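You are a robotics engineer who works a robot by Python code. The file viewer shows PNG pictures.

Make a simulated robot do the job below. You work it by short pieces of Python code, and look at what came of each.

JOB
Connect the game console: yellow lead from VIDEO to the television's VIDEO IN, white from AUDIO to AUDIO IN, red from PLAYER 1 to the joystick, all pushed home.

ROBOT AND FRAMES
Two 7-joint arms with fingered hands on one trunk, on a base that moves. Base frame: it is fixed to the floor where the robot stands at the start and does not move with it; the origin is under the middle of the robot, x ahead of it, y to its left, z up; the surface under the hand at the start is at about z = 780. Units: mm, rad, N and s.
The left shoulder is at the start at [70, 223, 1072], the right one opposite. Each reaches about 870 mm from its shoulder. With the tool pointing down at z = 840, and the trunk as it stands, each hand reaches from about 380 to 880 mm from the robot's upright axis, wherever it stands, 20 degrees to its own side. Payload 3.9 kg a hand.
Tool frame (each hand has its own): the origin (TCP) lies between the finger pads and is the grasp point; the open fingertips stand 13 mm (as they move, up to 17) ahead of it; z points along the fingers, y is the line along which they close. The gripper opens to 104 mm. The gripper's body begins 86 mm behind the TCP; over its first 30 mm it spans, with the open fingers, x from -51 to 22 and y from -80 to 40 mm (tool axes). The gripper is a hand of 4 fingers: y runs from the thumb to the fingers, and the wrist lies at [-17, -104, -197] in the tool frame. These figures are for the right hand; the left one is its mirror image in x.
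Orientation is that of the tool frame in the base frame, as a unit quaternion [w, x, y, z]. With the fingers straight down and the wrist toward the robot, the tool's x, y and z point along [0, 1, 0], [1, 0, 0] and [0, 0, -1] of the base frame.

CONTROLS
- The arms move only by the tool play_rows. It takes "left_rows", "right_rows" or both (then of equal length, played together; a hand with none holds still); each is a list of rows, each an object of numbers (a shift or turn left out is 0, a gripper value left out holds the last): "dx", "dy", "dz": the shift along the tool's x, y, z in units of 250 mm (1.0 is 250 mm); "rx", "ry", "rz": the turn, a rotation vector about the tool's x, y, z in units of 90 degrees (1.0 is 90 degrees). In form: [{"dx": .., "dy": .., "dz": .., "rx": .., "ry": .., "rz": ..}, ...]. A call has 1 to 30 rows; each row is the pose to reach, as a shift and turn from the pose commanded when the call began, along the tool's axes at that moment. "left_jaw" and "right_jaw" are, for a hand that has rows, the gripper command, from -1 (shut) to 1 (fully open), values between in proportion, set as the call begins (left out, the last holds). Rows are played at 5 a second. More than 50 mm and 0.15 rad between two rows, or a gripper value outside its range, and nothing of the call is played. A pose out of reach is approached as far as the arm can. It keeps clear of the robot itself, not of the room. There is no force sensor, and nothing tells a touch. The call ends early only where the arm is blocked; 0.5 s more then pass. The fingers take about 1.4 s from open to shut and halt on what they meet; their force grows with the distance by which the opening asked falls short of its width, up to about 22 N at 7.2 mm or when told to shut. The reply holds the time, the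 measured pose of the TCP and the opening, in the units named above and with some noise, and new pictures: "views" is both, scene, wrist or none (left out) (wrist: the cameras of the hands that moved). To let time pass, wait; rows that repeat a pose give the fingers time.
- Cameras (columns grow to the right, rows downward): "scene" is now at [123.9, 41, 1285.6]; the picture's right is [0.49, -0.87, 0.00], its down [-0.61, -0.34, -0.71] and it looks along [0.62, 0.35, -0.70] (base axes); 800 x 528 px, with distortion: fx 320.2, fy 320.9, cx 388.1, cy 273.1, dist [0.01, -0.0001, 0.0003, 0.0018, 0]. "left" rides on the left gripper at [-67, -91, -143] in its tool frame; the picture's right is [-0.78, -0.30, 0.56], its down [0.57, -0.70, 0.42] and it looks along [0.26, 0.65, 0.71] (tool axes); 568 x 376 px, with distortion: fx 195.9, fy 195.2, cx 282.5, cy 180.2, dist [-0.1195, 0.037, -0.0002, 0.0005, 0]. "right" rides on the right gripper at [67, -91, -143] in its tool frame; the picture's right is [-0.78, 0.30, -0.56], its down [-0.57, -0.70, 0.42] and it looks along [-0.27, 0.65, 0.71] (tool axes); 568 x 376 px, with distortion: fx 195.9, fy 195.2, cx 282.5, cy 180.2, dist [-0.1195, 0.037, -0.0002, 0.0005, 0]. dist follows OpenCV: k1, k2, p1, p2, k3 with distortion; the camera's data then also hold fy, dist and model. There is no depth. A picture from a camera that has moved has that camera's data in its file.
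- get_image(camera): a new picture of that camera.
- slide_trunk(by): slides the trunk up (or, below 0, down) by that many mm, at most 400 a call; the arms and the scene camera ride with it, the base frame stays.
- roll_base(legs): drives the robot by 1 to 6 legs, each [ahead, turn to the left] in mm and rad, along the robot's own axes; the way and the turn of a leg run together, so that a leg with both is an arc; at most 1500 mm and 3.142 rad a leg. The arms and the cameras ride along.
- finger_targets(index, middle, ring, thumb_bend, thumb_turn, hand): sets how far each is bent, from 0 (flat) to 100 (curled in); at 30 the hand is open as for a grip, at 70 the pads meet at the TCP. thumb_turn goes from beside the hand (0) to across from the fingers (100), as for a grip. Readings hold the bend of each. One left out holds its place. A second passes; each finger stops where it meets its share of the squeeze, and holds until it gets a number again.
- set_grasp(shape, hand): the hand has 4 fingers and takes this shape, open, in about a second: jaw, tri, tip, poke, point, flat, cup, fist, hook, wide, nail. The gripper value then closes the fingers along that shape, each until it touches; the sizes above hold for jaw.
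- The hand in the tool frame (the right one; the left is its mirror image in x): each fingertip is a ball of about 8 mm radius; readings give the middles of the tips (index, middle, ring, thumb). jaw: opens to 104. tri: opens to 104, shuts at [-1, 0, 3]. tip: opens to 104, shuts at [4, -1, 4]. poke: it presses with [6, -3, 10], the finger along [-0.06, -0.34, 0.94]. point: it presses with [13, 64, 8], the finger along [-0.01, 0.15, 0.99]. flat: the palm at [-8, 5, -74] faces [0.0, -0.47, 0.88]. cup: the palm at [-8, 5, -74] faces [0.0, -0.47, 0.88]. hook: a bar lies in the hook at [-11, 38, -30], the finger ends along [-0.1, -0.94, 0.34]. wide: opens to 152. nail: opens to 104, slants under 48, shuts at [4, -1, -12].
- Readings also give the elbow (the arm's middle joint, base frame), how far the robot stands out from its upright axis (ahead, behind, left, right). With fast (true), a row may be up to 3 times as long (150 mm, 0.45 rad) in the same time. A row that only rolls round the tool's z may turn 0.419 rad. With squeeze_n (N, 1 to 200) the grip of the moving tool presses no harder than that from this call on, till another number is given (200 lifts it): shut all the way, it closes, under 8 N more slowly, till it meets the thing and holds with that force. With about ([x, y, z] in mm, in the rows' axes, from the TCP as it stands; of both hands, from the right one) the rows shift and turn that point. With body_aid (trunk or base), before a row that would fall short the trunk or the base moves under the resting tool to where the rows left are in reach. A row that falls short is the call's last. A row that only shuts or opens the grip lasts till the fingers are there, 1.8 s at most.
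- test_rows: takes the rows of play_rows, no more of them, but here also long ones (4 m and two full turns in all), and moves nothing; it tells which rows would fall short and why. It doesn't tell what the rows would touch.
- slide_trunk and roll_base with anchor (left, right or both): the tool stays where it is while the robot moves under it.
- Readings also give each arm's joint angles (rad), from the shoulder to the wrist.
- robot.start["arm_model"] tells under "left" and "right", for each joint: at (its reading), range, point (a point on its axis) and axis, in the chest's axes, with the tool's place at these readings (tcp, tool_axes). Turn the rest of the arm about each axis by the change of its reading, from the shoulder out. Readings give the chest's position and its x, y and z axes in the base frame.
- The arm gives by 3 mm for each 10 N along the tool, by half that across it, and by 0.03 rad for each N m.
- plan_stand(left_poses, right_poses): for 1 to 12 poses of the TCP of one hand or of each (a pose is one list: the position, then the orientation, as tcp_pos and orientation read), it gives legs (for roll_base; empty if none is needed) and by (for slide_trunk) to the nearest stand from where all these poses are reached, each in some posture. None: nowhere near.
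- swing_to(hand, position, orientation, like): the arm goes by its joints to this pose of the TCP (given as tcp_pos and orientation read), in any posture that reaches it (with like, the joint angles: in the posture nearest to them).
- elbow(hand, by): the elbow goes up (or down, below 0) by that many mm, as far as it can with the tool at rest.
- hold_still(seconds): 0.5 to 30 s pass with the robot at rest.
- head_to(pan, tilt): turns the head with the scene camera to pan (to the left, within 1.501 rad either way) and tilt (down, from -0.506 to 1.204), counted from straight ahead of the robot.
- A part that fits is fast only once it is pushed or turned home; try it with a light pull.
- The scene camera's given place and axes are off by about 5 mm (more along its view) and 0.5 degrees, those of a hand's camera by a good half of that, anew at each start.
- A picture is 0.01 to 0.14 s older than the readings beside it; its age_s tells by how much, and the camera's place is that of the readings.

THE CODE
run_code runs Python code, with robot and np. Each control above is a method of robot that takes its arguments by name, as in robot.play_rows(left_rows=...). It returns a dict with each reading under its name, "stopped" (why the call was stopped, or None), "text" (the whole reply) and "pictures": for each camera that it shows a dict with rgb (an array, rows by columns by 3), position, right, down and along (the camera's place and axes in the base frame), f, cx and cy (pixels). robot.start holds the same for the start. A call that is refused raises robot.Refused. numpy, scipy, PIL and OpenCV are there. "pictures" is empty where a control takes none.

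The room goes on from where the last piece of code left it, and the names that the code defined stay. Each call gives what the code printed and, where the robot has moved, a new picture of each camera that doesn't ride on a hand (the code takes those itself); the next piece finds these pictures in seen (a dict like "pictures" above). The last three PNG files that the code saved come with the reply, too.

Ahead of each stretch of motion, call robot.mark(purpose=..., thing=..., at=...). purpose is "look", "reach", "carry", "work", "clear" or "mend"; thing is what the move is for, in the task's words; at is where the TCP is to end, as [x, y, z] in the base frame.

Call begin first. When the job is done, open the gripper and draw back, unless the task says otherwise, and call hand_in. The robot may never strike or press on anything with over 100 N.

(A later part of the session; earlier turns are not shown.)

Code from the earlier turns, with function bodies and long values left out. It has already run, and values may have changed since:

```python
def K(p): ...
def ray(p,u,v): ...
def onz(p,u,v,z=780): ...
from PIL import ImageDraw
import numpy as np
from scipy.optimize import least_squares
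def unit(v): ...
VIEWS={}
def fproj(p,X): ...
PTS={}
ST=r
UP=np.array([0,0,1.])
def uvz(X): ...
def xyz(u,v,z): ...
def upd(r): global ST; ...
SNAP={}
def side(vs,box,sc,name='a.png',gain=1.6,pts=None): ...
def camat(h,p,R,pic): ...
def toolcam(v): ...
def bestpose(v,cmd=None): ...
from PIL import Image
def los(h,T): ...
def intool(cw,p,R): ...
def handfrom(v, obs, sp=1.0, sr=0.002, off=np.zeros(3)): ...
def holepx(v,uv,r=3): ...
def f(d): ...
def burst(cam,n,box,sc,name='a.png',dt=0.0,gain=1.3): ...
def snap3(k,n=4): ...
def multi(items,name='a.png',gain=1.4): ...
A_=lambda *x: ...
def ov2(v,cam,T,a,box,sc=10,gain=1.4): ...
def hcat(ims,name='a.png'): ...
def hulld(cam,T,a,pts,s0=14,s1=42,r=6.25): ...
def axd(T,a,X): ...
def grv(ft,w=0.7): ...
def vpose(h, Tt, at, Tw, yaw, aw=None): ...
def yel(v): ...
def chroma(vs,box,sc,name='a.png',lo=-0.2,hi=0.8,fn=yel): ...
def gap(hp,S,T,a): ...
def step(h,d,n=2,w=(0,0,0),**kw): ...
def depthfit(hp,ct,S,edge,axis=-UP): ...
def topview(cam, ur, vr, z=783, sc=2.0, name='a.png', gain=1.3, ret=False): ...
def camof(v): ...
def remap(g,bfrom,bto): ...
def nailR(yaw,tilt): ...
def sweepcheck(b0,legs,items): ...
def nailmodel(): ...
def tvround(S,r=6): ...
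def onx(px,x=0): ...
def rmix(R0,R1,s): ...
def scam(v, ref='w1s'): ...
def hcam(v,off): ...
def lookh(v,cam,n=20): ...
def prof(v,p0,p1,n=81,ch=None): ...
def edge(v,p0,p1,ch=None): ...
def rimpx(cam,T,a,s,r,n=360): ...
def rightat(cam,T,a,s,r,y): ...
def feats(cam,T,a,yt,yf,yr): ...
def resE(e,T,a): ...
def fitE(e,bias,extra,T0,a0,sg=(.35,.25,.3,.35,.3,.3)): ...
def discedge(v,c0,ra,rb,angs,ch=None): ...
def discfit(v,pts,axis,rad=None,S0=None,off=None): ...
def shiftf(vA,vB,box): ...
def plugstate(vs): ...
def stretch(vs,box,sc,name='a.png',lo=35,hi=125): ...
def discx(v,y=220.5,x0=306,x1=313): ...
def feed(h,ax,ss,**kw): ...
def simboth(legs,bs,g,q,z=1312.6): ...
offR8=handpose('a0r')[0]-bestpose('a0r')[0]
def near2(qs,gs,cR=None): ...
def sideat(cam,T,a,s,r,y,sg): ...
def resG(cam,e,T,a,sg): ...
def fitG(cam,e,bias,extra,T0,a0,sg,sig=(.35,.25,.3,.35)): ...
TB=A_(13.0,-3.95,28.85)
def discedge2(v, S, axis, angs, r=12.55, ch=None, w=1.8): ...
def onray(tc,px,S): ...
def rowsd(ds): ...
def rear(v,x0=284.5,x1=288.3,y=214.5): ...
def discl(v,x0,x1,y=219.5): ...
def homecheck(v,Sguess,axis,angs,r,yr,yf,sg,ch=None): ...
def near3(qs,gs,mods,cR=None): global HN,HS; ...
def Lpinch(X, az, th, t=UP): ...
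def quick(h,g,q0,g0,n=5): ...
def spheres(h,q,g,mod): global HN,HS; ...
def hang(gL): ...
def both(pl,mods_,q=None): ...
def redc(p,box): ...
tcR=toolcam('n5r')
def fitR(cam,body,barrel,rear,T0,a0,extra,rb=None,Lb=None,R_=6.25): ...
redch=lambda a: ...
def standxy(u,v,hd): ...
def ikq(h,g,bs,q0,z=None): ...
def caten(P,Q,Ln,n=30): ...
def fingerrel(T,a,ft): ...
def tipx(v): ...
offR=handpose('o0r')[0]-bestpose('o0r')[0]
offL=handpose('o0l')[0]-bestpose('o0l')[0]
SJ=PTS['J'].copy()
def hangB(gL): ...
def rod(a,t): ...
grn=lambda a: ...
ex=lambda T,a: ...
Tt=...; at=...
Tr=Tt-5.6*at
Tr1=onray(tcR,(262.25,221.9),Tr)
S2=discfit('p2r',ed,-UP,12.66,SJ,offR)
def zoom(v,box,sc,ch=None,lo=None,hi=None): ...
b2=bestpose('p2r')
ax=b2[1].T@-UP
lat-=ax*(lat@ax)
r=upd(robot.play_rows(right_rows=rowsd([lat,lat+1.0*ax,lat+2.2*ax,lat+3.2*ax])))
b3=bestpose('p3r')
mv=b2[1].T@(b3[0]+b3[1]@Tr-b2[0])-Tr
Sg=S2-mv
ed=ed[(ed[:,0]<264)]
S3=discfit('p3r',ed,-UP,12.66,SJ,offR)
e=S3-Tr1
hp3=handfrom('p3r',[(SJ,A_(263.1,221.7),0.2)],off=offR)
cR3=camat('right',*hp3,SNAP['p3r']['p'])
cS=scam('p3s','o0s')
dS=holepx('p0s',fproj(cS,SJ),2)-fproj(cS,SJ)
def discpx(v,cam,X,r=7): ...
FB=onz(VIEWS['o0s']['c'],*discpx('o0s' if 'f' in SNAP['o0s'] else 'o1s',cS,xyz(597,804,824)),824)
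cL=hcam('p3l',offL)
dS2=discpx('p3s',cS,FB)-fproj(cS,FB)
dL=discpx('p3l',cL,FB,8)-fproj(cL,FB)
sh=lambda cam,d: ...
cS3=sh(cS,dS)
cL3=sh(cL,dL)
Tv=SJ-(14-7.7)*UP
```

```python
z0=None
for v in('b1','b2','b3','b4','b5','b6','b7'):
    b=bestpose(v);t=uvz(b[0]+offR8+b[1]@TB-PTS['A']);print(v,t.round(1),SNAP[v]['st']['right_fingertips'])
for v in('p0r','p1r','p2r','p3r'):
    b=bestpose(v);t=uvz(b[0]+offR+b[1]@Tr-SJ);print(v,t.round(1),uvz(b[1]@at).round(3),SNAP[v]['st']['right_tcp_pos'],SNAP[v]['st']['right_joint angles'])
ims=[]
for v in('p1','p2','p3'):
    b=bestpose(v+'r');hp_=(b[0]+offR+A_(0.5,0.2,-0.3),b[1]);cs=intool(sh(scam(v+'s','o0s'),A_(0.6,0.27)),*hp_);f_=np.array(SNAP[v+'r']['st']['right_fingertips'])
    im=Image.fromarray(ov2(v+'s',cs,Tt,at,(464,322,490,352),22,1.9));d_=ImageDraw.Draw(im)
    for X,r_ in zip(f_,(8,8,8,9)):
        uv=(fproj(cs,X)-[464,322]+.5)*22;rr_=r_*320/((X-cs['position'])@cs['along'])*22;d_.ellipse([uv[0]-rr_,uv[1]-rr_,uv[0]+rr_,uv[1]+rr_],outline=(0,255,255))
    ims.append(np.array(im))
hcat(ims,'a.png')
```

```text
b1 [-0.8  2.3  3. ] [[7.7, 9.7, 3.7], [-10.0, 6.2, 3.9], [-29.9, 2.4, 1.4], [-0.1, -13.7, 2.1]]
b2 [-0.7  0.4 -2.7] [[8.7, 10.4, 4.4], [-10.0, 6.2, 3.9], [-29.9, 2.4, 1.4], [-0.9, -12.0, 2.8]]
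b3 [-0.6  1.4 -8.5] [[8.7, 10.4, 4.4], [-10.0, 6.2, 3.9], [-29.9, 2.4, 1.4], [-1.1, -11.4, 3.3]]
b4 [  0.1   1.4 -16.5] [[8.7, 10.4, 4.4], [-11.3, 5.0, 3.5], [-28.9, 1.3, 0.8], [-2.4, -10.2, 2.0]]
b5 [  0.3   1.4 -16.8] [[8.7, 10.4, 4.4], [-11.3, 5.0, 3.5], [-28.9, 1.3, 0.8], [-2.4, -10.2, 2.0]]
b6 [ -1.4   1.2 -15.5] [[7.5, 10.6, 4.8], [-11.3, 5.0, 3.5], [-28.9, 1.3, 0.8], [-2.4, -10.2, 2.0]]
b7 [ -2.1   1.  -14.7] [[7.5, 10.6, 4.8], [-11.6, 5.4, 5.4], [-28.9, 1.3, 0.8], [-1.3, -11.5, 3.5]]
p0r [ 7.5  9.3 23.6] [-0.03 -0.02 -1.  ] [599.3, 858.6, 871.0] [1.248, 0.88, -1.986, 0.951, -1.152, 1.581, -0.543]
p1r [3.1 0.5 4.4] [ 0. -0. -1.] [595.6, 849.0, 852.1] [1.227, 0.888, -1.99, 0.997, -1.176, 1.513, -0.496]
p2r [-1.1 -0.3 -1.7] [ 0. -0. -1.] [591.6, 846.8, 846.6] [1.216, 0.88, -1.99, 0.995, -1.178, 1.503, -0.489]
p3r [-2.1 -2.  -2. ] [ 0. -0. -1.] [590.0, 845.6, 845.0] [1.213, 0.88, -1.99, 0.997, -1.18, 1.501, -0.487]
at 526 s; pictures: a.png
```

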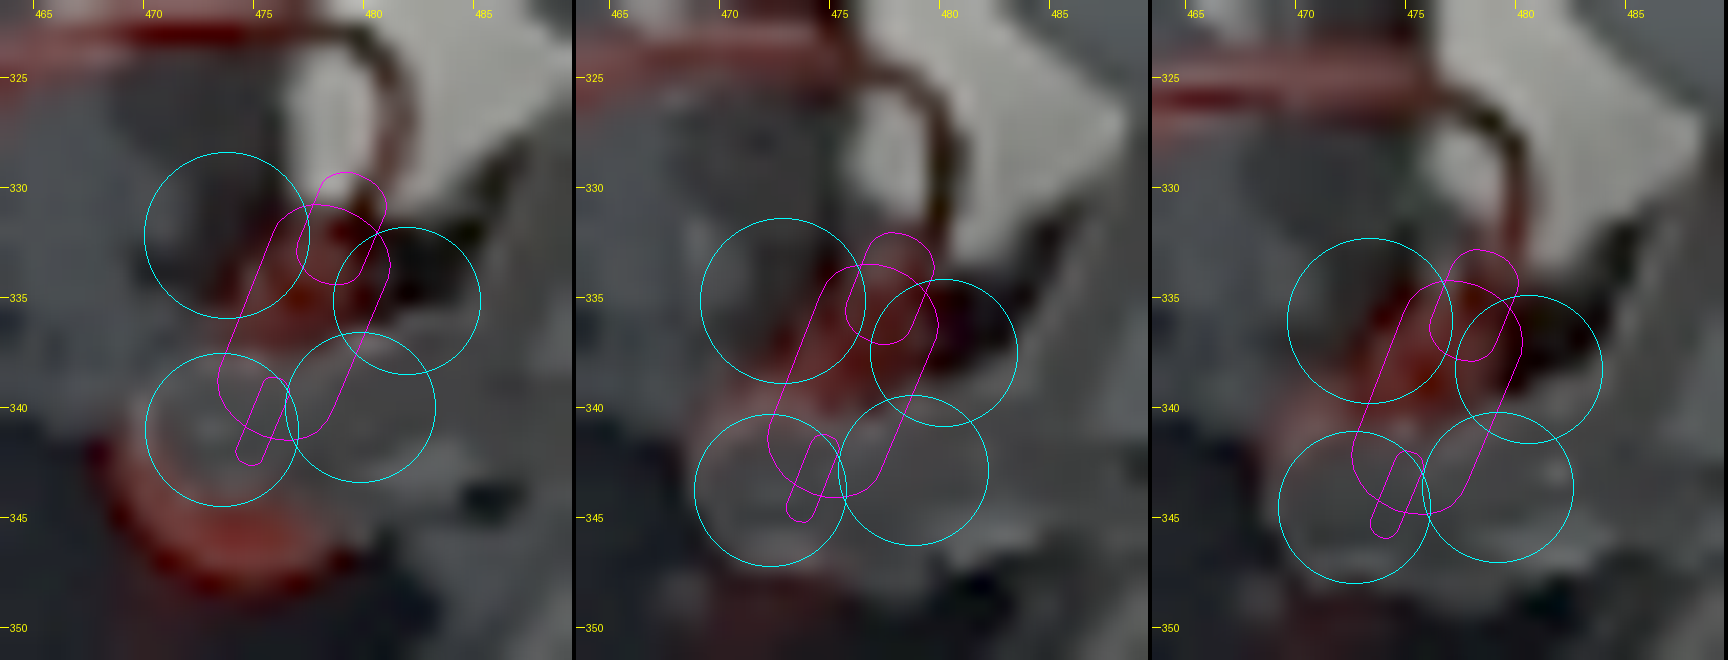

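```python
b3=bestpose('p3r');ax=b3[1].T@-UP;lh=los('right',Tr);lh=unit(lh-ax*(lh@ax));lat=-2.2*lh;print(uvz(b3[1]@lat))
r=upd(robot.play_rows(right_rows=rowsd([0.5*lat,lat,lat+0.7*ax,lat+1.6*ax])));print(r['stopped'],ST['right_fingertips'],ST['right_width'])
def chk(vn,vp,Sprev,S_,T_,r_=12.66):
    lookh(vn,'right',40);b0=bestpose(vp);b=bestpose(vn);mv=b0[1].T@(b[0]+b[1]@T_-b0[0])-T_;ax=b[1].T@-UP;print('moved uvz',uvz(b0[1]@mv).round(1),'tip by readings',uvz(b[0]+offR+b[1]@T_-S_).round(1))
    ed=discedge2(vn,Sprev-mv,-UP,np.r_[np.arange(90,282,8)],12.74,redch);ed=ed[(ed[:,0]<264.5)];S=discfit(vn,ed,-UP,r_,S_,offR);e=S-T_;print('socket-tip: along',round(e@ax,2),'side',uvz(b[1]@(e-ax*(e@ax))).round(2));return S
S4=chk('p4r','p3r',S3,SJ,Tr1);lookh('p4s','scene',20)
hcat([zoom(v,(256,208,296,231),22,grn,0,70) for v in('p3r','p4r')],'a.png');side(['p3r','p4r'],(248,205,298,239),17,'b.png',1.9);side(['p3s','p4s'],(464,320,490,352),24,'c.png',1.7)
```

```text
[1.6  1.51 0.  ]
None [[6.9, 6.1, 3.8], [-11.6, 11.0, 3.9], [-29.9, 1.5, 0.4], [-0.5, -9.8, 3.4]] 2.0
moved uvz [ 1.8  2.  -1.3] tip by readings [-0.  -0.1 -3.5]
p4r centre [ 1.33  2.   25.78] readings [ 2.6  -0.04 24.1 ] r 12.66 rms 0.09 px [265.45 220.95]
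socket-tip: along -2.23 side [-1.57 -1.99  0.  ]
at 527 s; pictures: scene, a.png, b.png, c.png
```

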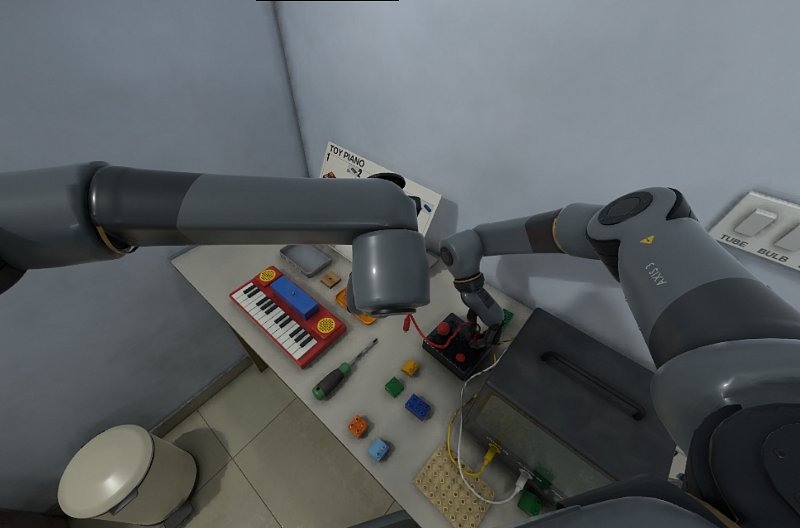

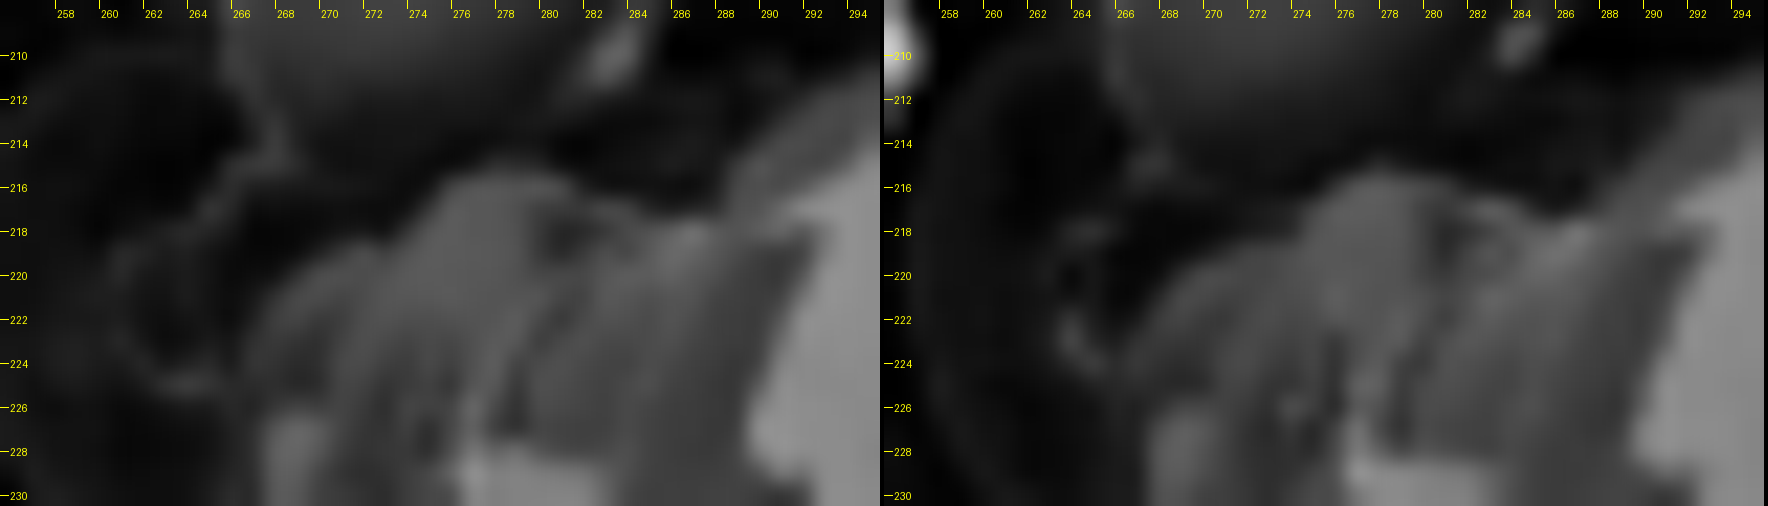

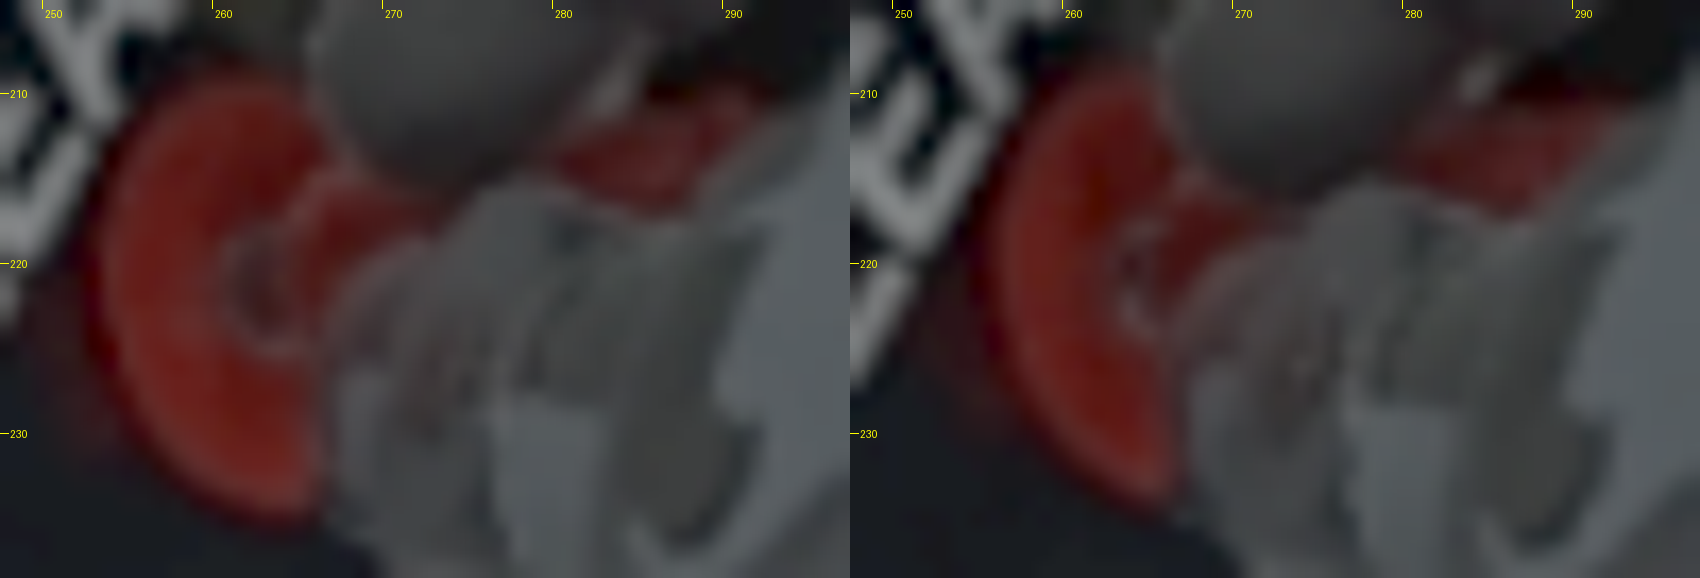

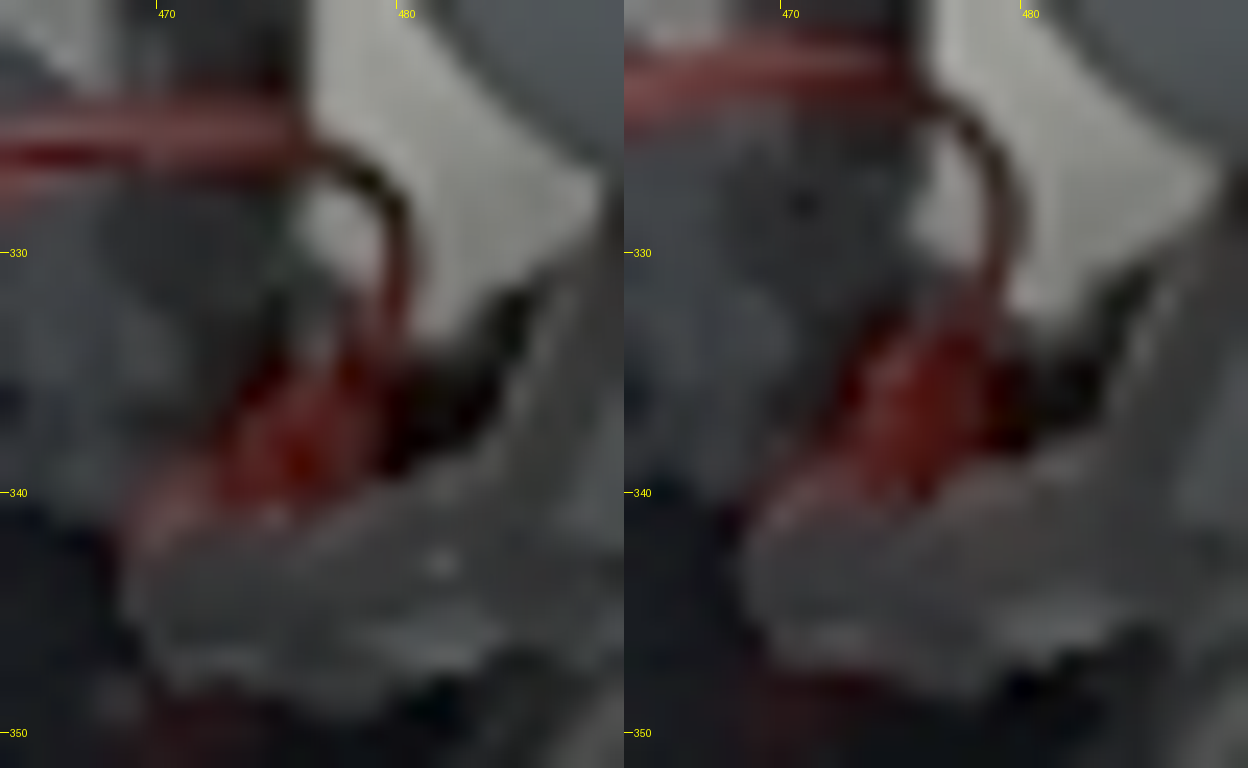

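```python
b4=bestpose('p4r');ax=b4[1].T@-UP;lat=0.7*lh
r=upd(robot.play_rows(right_rows=rowsd([0.5*lat+1.2*ax,lat+2.8*ax,lat+4.4*ax,lat+5.5*ax])));print(r['stopped'],ST['right_fingertips'],ST['right_width'])
S5=chk('p5r','p4r',S4,SJ,Tr1);lookh('p5s','scene',20);lookh('p5l','left',20)
hcat([zoom(v,(256,208,296,231),22,grn,0,70) for v in('p4r','p5r')],'a.png');side(['p4r','p5r'],(248,205,298,239),17,'b.png',1.9);side(['p4s','p5s'],(464,320,490,352),24,'c.png',1.7)
```

```text
None [[7.1, 4.8, 3.5], [-11.6, 11.0, 3.9], [-29.9, 1.5, 0.4], [-1.3, -9.9, 2.3]] 2.1
moved uvz [ 1.1  0.5 -6.7] tip by readings [  1.1   0.3 -10.2]
p5r centre [ 1.76 -1.63 13.34] readings [-0.27  0.49 17.91] r 12.66 rms 0.05 px [270.22 220.42]
socket-tip: along -14.04 side [2.   1.96 0.  ]
at 529 s; pictures: scene, a.png, b.png, c.png
```

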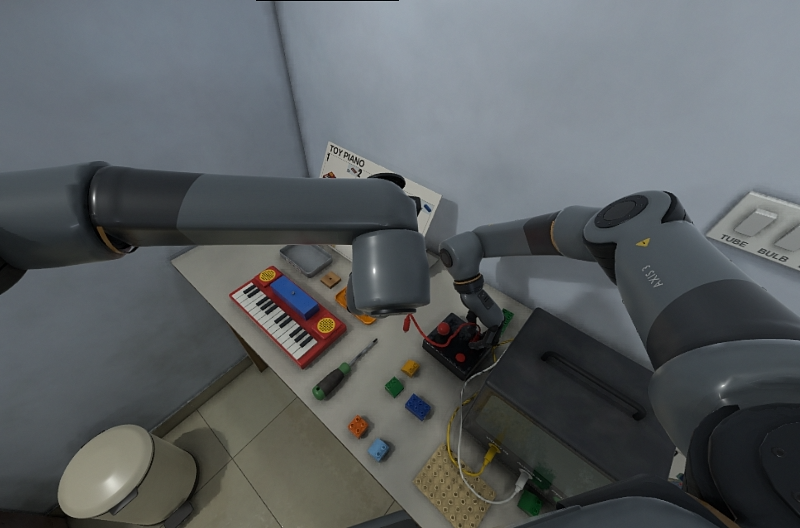

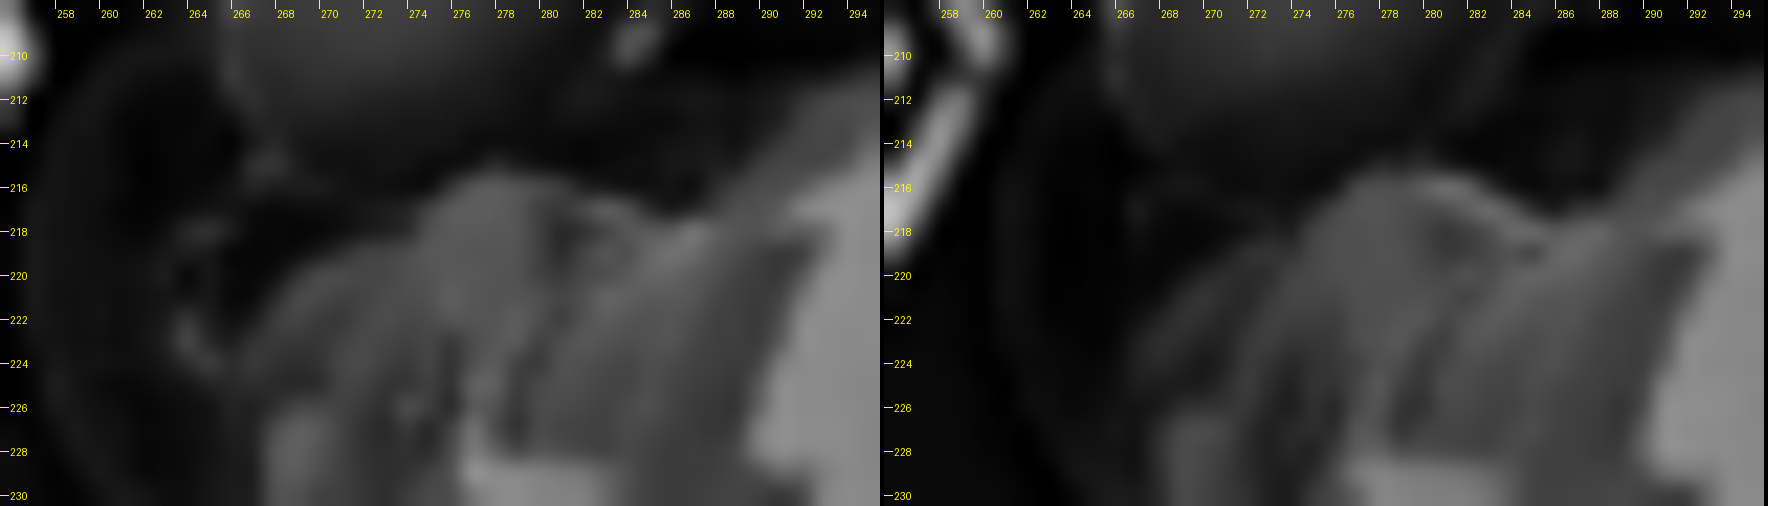

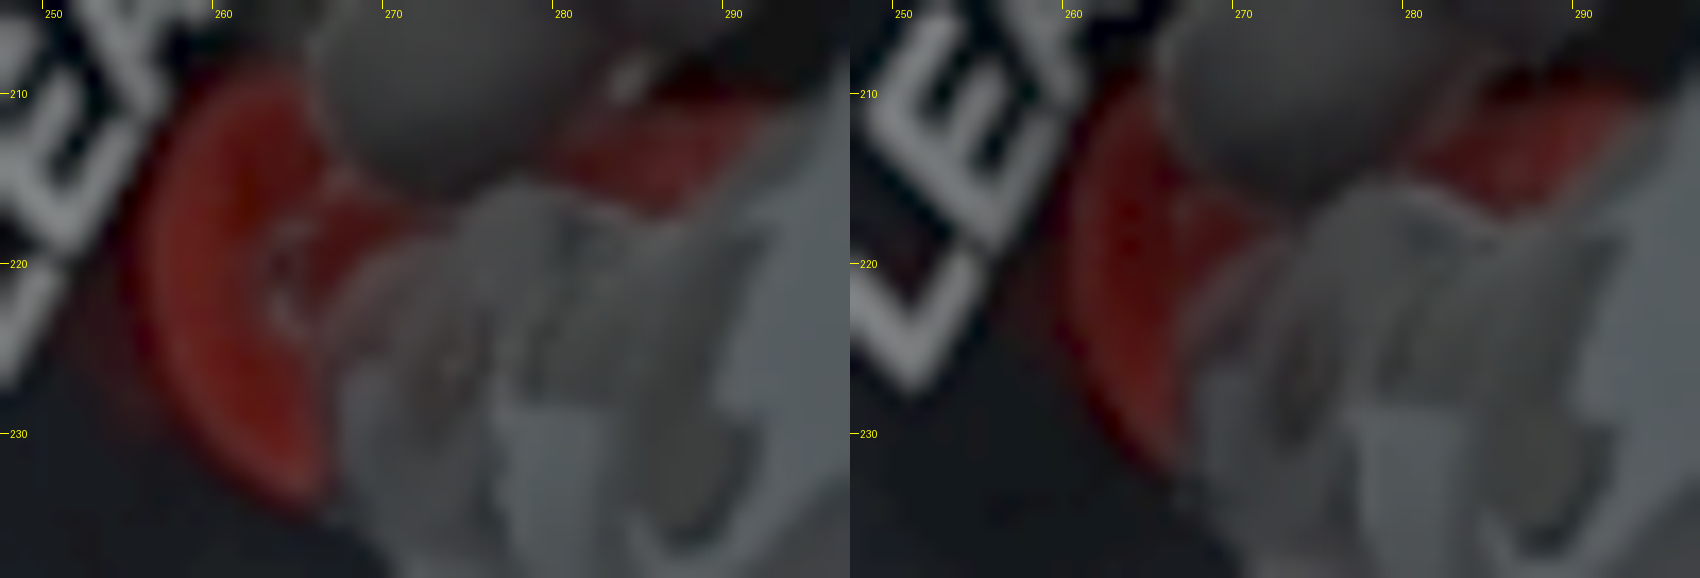

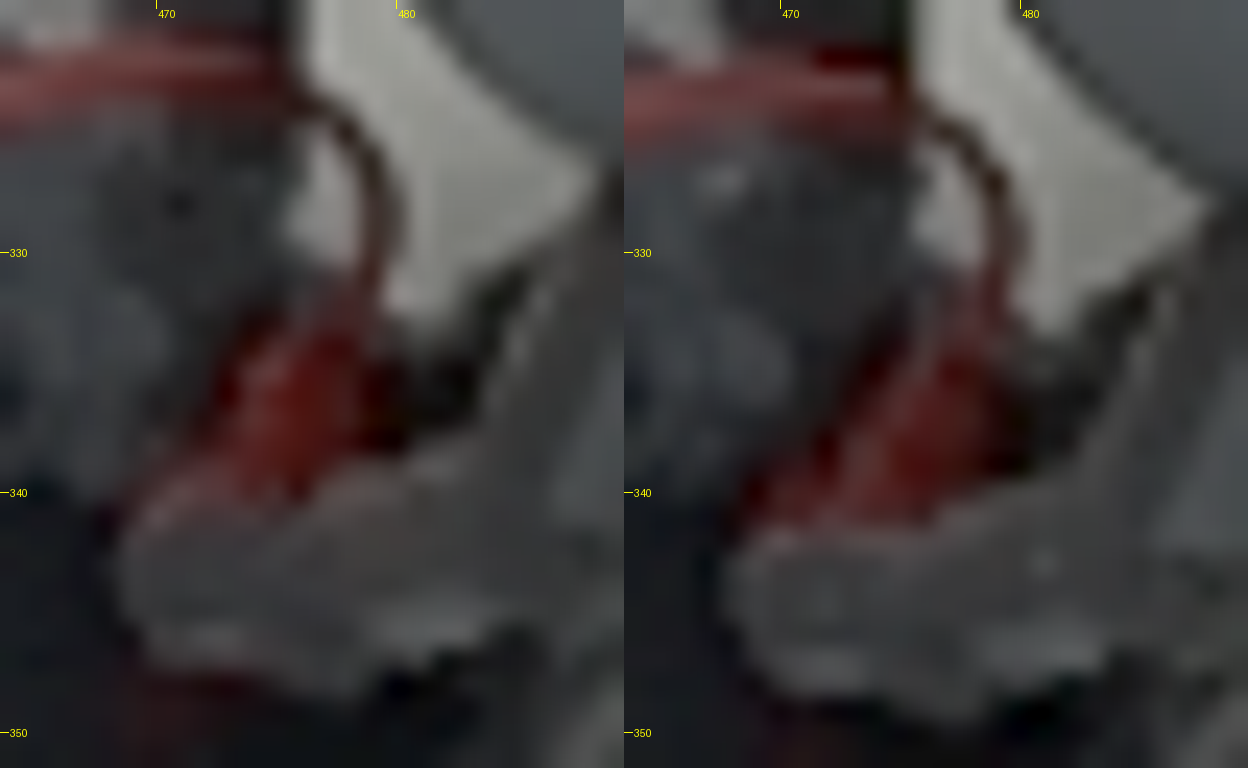

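```python
b5=bestpose('p5r');ax=b5[1].T@-UP;lat=1.6*lh
r=upd(robot.play_rows(right_rows=rowsd([0.6*lat,lat,lat+1.5*ax,lat+3.2*ax,lat+5*ax,lat+6.5*ax,lat+6.5*ax]),right_jaw=-1,squeeze_n=20));print(r['stopped'],ST['right_fingertips'],ST['right_width'])
lookh('p6r','right',40);lookh('p6s','scene',20);lookh('p6l','left',20);b6=bestpose('p6r');print('tip by readings',uvz(b6[0]+offR+b6[1]@Tr1-SJ).round(1))
for v in('p4r','p5r','p6r'): print(v,edge(v,(253,220),(267,220),redch).round(2))
hcat([zoom(v,(256,208,296,231),22,grn,0,50) for v in('p5r','p6r')],'a.png');side(['p5r','p6r'],(248,205,298,239),17,'b.png',1.9);side(['p5s','p6s'],(464,320,490,352),24,'c.png',1.7)
```

```text
None [[7.1, 4.8, 3.5], [-11.4, 12.3, 5.1], [-29.9, 1.5, 0.4], [-1.0, -7.6, 1.6]] 2.3
tip by readings [  0.8   0.8 -12.3]
p4r [256.11 220.  ]
p5r [260.4 220. ]
p6r [261.2 220. ]
at 530 s; pictures: scene, a.png, b.png, c.png
```

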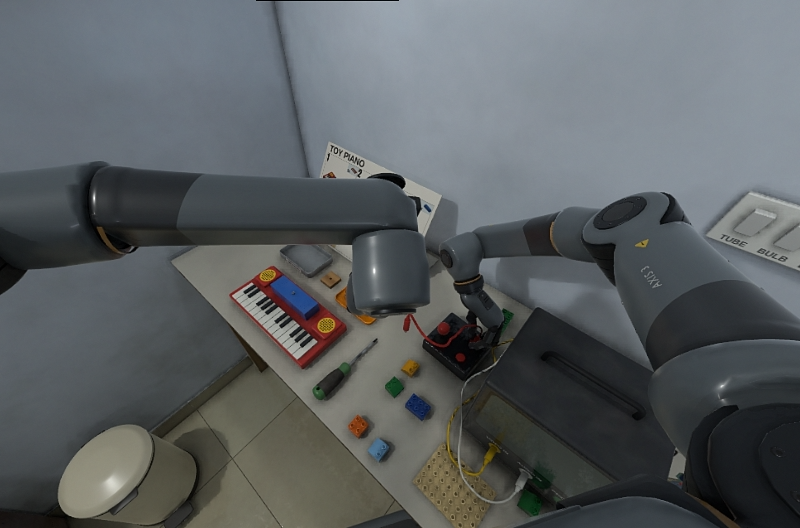

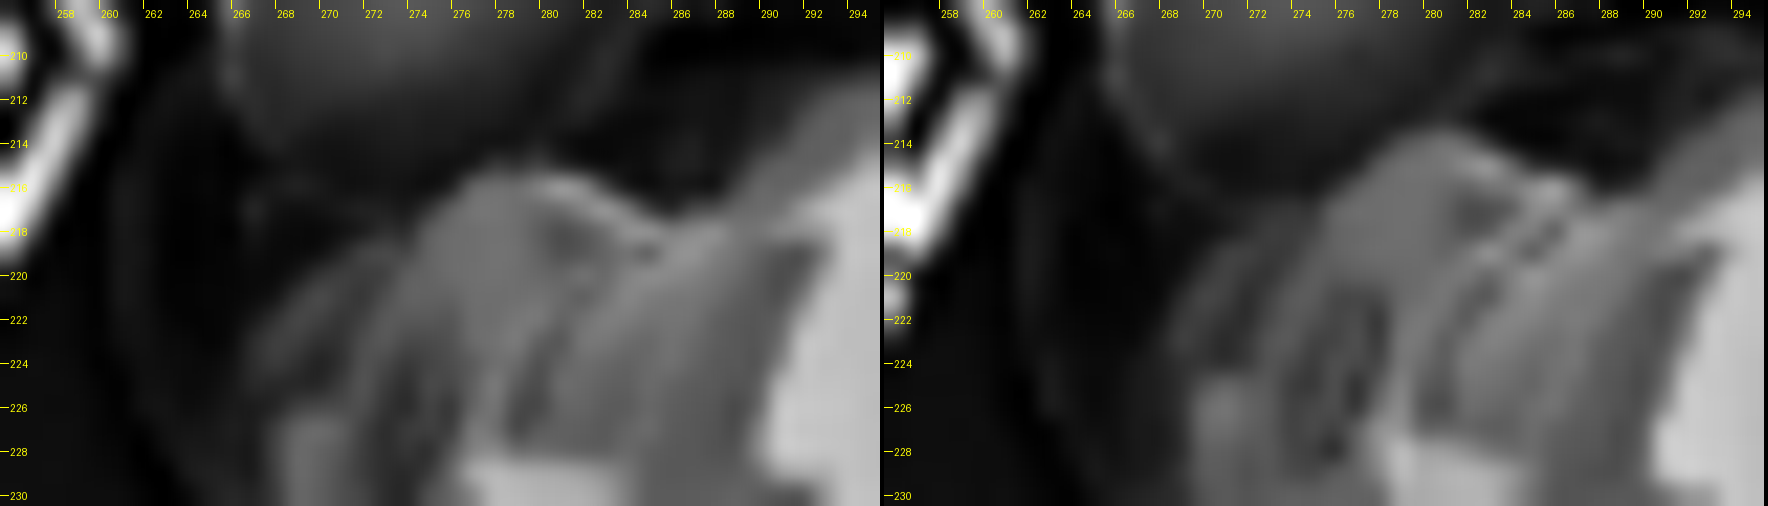

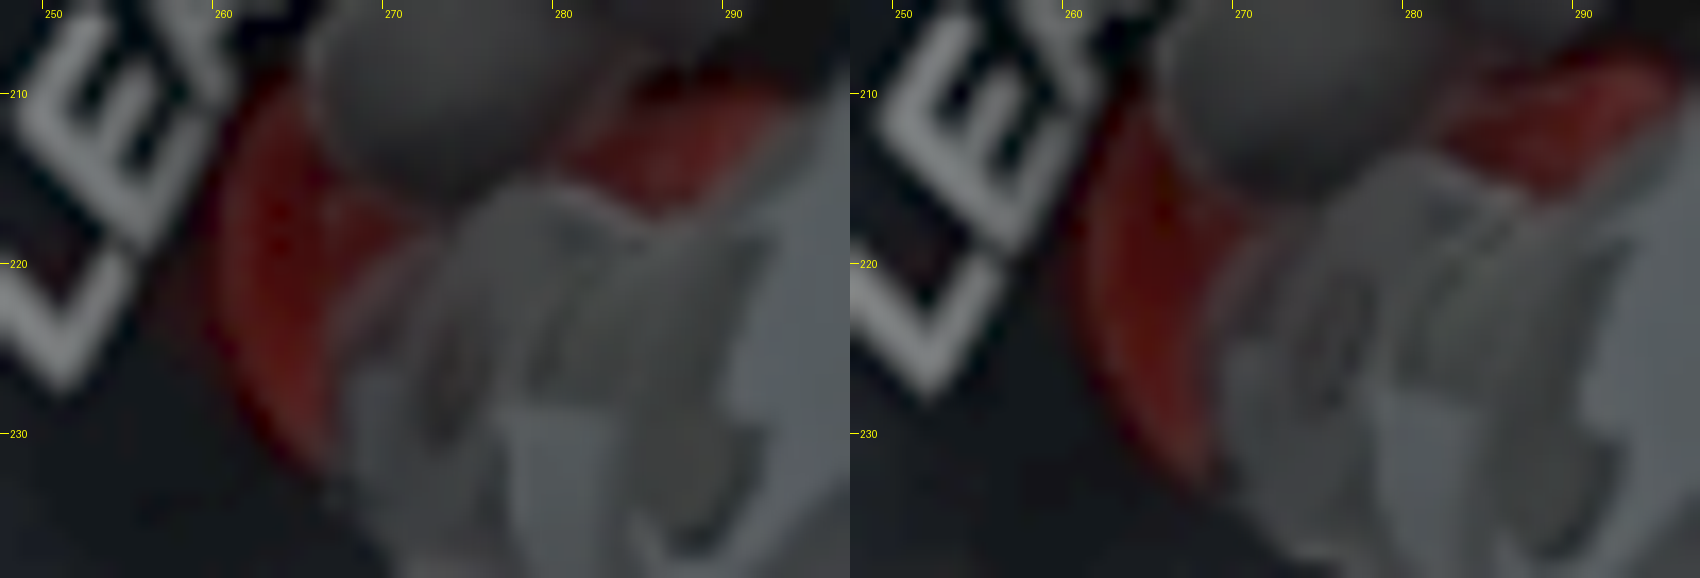

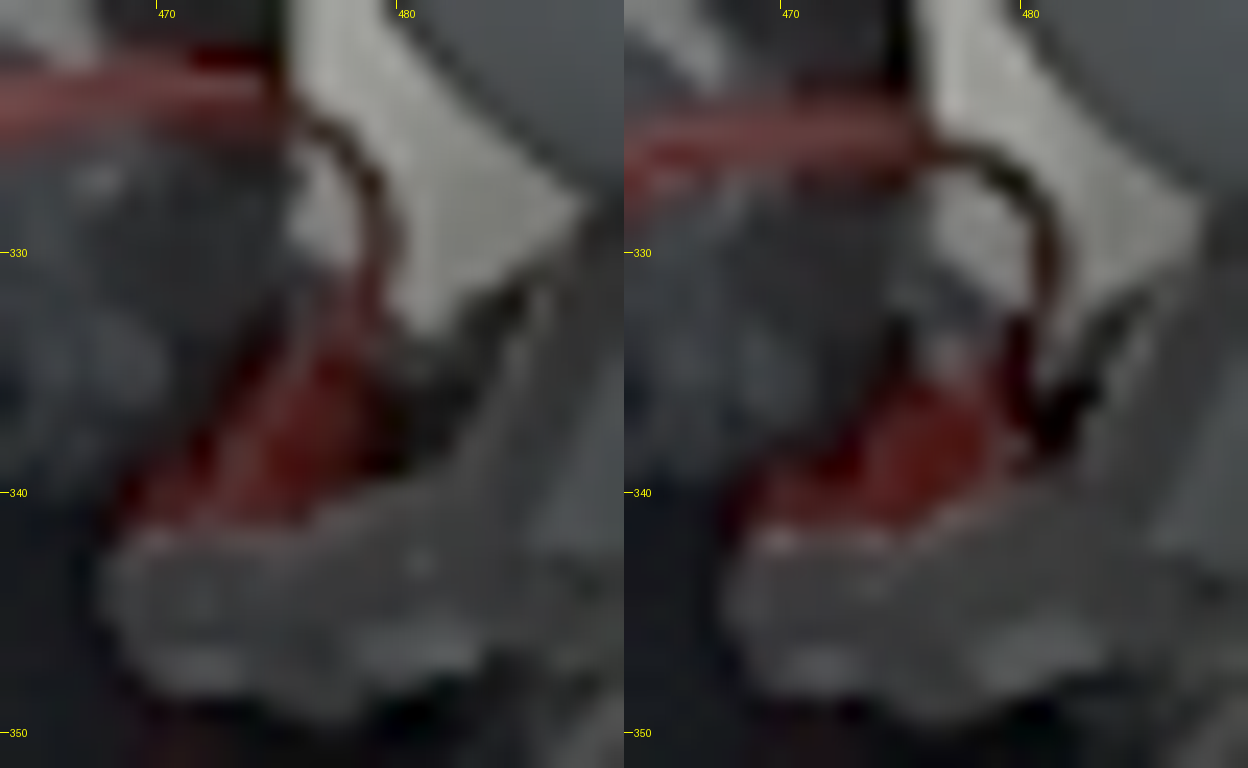

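```python
lookh('p6r','right',80)
def discC(v,S_,angs,xmax,r_=12.66,off=None):
    b=bestpose(v);n=b[1].T@-UP;Sg=b[1].T@(S_-b[0]-(offR if off is None else off));tc=toolcam(v);S=Sg
    for it in range(2):
        ed=discedge2(v,S,-UP,angs,r_,redch,2.2);ed=ed[ed[:,0]<xmax];o=tc['position'];rays=np.array([ray(tc,*q) for q in ed])
        def f(x):
            X=o+rays*(((x-o)@n)/(rays@n))[:,None];return np.r_[(np.linalg.norm(X-x,axis=1)-r_)/0.15,(np.linalg.norm(x-o)-np.linalg.norm(Sg-o)-0.7)/0.5]
        S=least_squares(f,S,loss='soft_l1').x
    print(v,'centre',S.round(1),fproj(tc,S).round(2));return S,n,ed
ims=[]
for v in('p4r','p5r','p6r'):
    S_,n_,ed=discC(v,SJ,np.arange(120,250,6),266.5);T_=S_+14*n_
    print('  flush: front rim x',sideat(tcR,T_,n_,14,6.25,217.5,-1).round(2),'rear near rim',sideat(tcR,T_,n_,42,6.25,212,-1).round(2),'rear far rim',sideat(tcR,T_,n_,42,6.25,211,1).round(2))
    ims.append(ov2(v,tcR,T_,n_,(254,202,302,236),24,2.2))
Image.fromarray(np.vstack(ims[1:])).save('a.png')
hcat([zoom(v,(260,208,278,226),32,lambda a:a[...,0],20,75) for v in('p4r','p5r','p6r')],'b.png');hcat([zoom(v,(280,202,302,220),27,lambda a:a[...,0],10,70) for v in('p4r','p5r','p6r')],'c.png')
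```

```text
p4r centre [ 1.9  1.2 24.1] [265.57 220.9 ]
  flush: front rim x 261.52 rear near rim 283.13 rear far rim 287.98
p5r centre [ 0.1  0.9 18.4] [269.76 220.54]
  flush: front rim x 265.54 rear near rim 287.85 rear far rim 293.62
p6r centre [-0.4  0.6 16.9] [270.76 220.67]
  flush: front rim x 266.55 rear near rim 289.0 rear far rim 294.72
at 530 s; pictures: a.png, b.png, c.png
```

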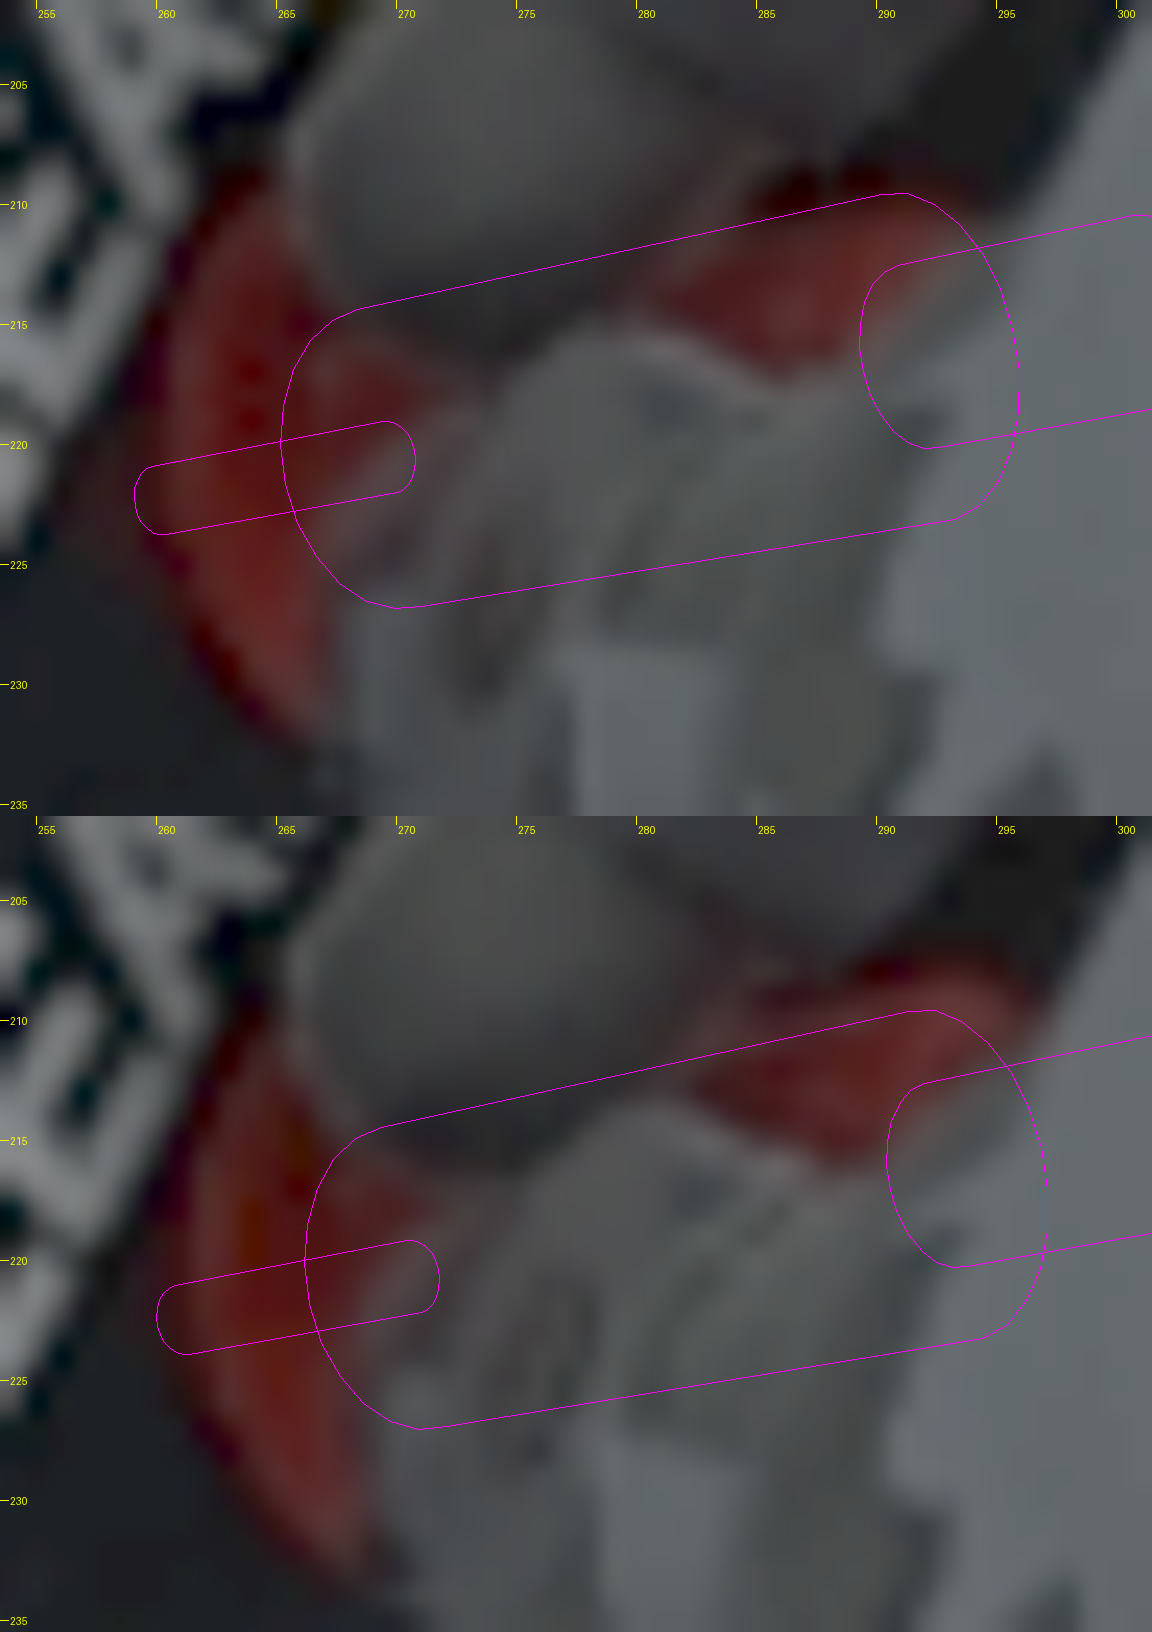

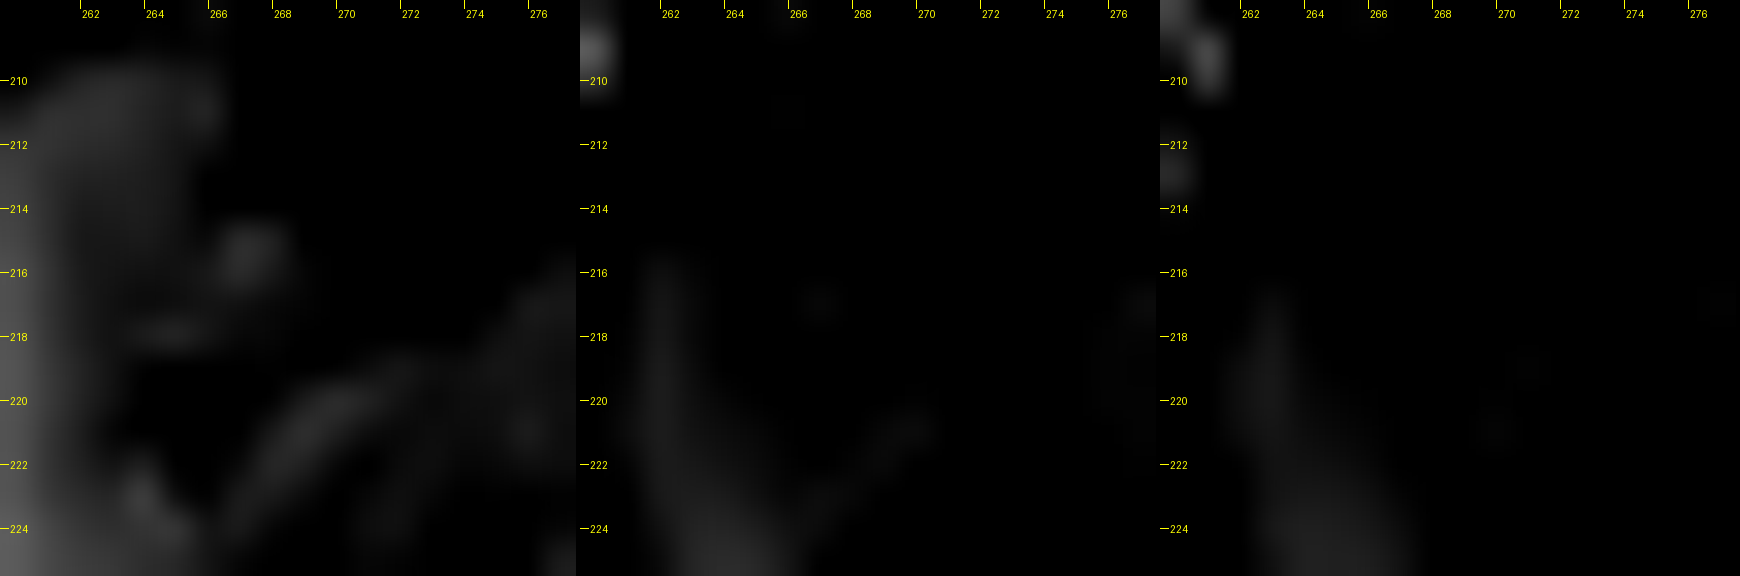

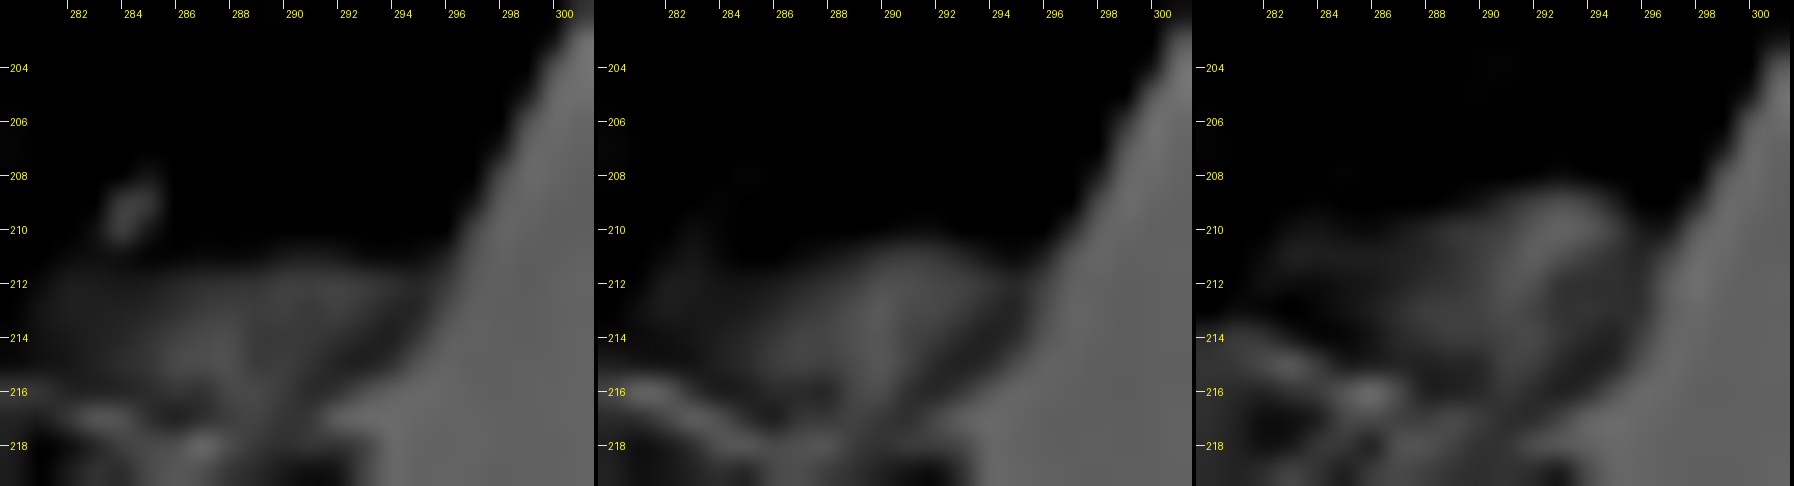

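```python
b6=bestpose('p6r');ax=b6[1].T@-UP
r=upd(robot.play_rows(right_rows=rowsd([-2.5*ax,-5*ax,-6*ax])));lookh('p7r','right',30);b7=bestpose('p7r');print(uvz(b7[0]+offR+b7[1]@Tr1-SJ).round(1),ST['right_fingertips'])
r=upd(robot.play_rows(right_rows=rowsd([0*ax,-2*ax,-4*ax,-6*ax]),right_jaw=-1,squeeze_n=4));lookh('p8r','right',50);b8=bestpose('p8r');print(uvz(b8[0]+offR+b8[1]@Tr1-SJ).round(1),ST['right_fingertips'])
ims=[]
for v in('p7r','p8r'):
    S_,n_,ed=discC(v,SJ,np.arange(110,260,6),266);T_=S_+14*n_;ims.append(ov2(v,tcR,T_,n_,(250,202,302,236),22,2.2))
Image.fromarray(np.vstack(ims)).save('a.png')
```

```text
[  1.7  -0.  -11.8] [[7.1, 4.8, 3.5], [-11.4, 12.3, 5.1], [-29.9, 1.5, 0.4], [-1.0, -7.6, 1.6]]
[-1.6 -1.2 -8.9] [[7.1, 4.6, 4.8], [-10.8, 11.8, 6.0], [-28.5, 1.0, 0.2], [-1.4, -10.9, 2.8]]
p7r centre [-0.3  0.7 17.4] [270.56 220.63]
p8r centre [ 0.6 -0.5 17.9] [269.14 221.32]
at 532 s; pictures: scene, a.png
```

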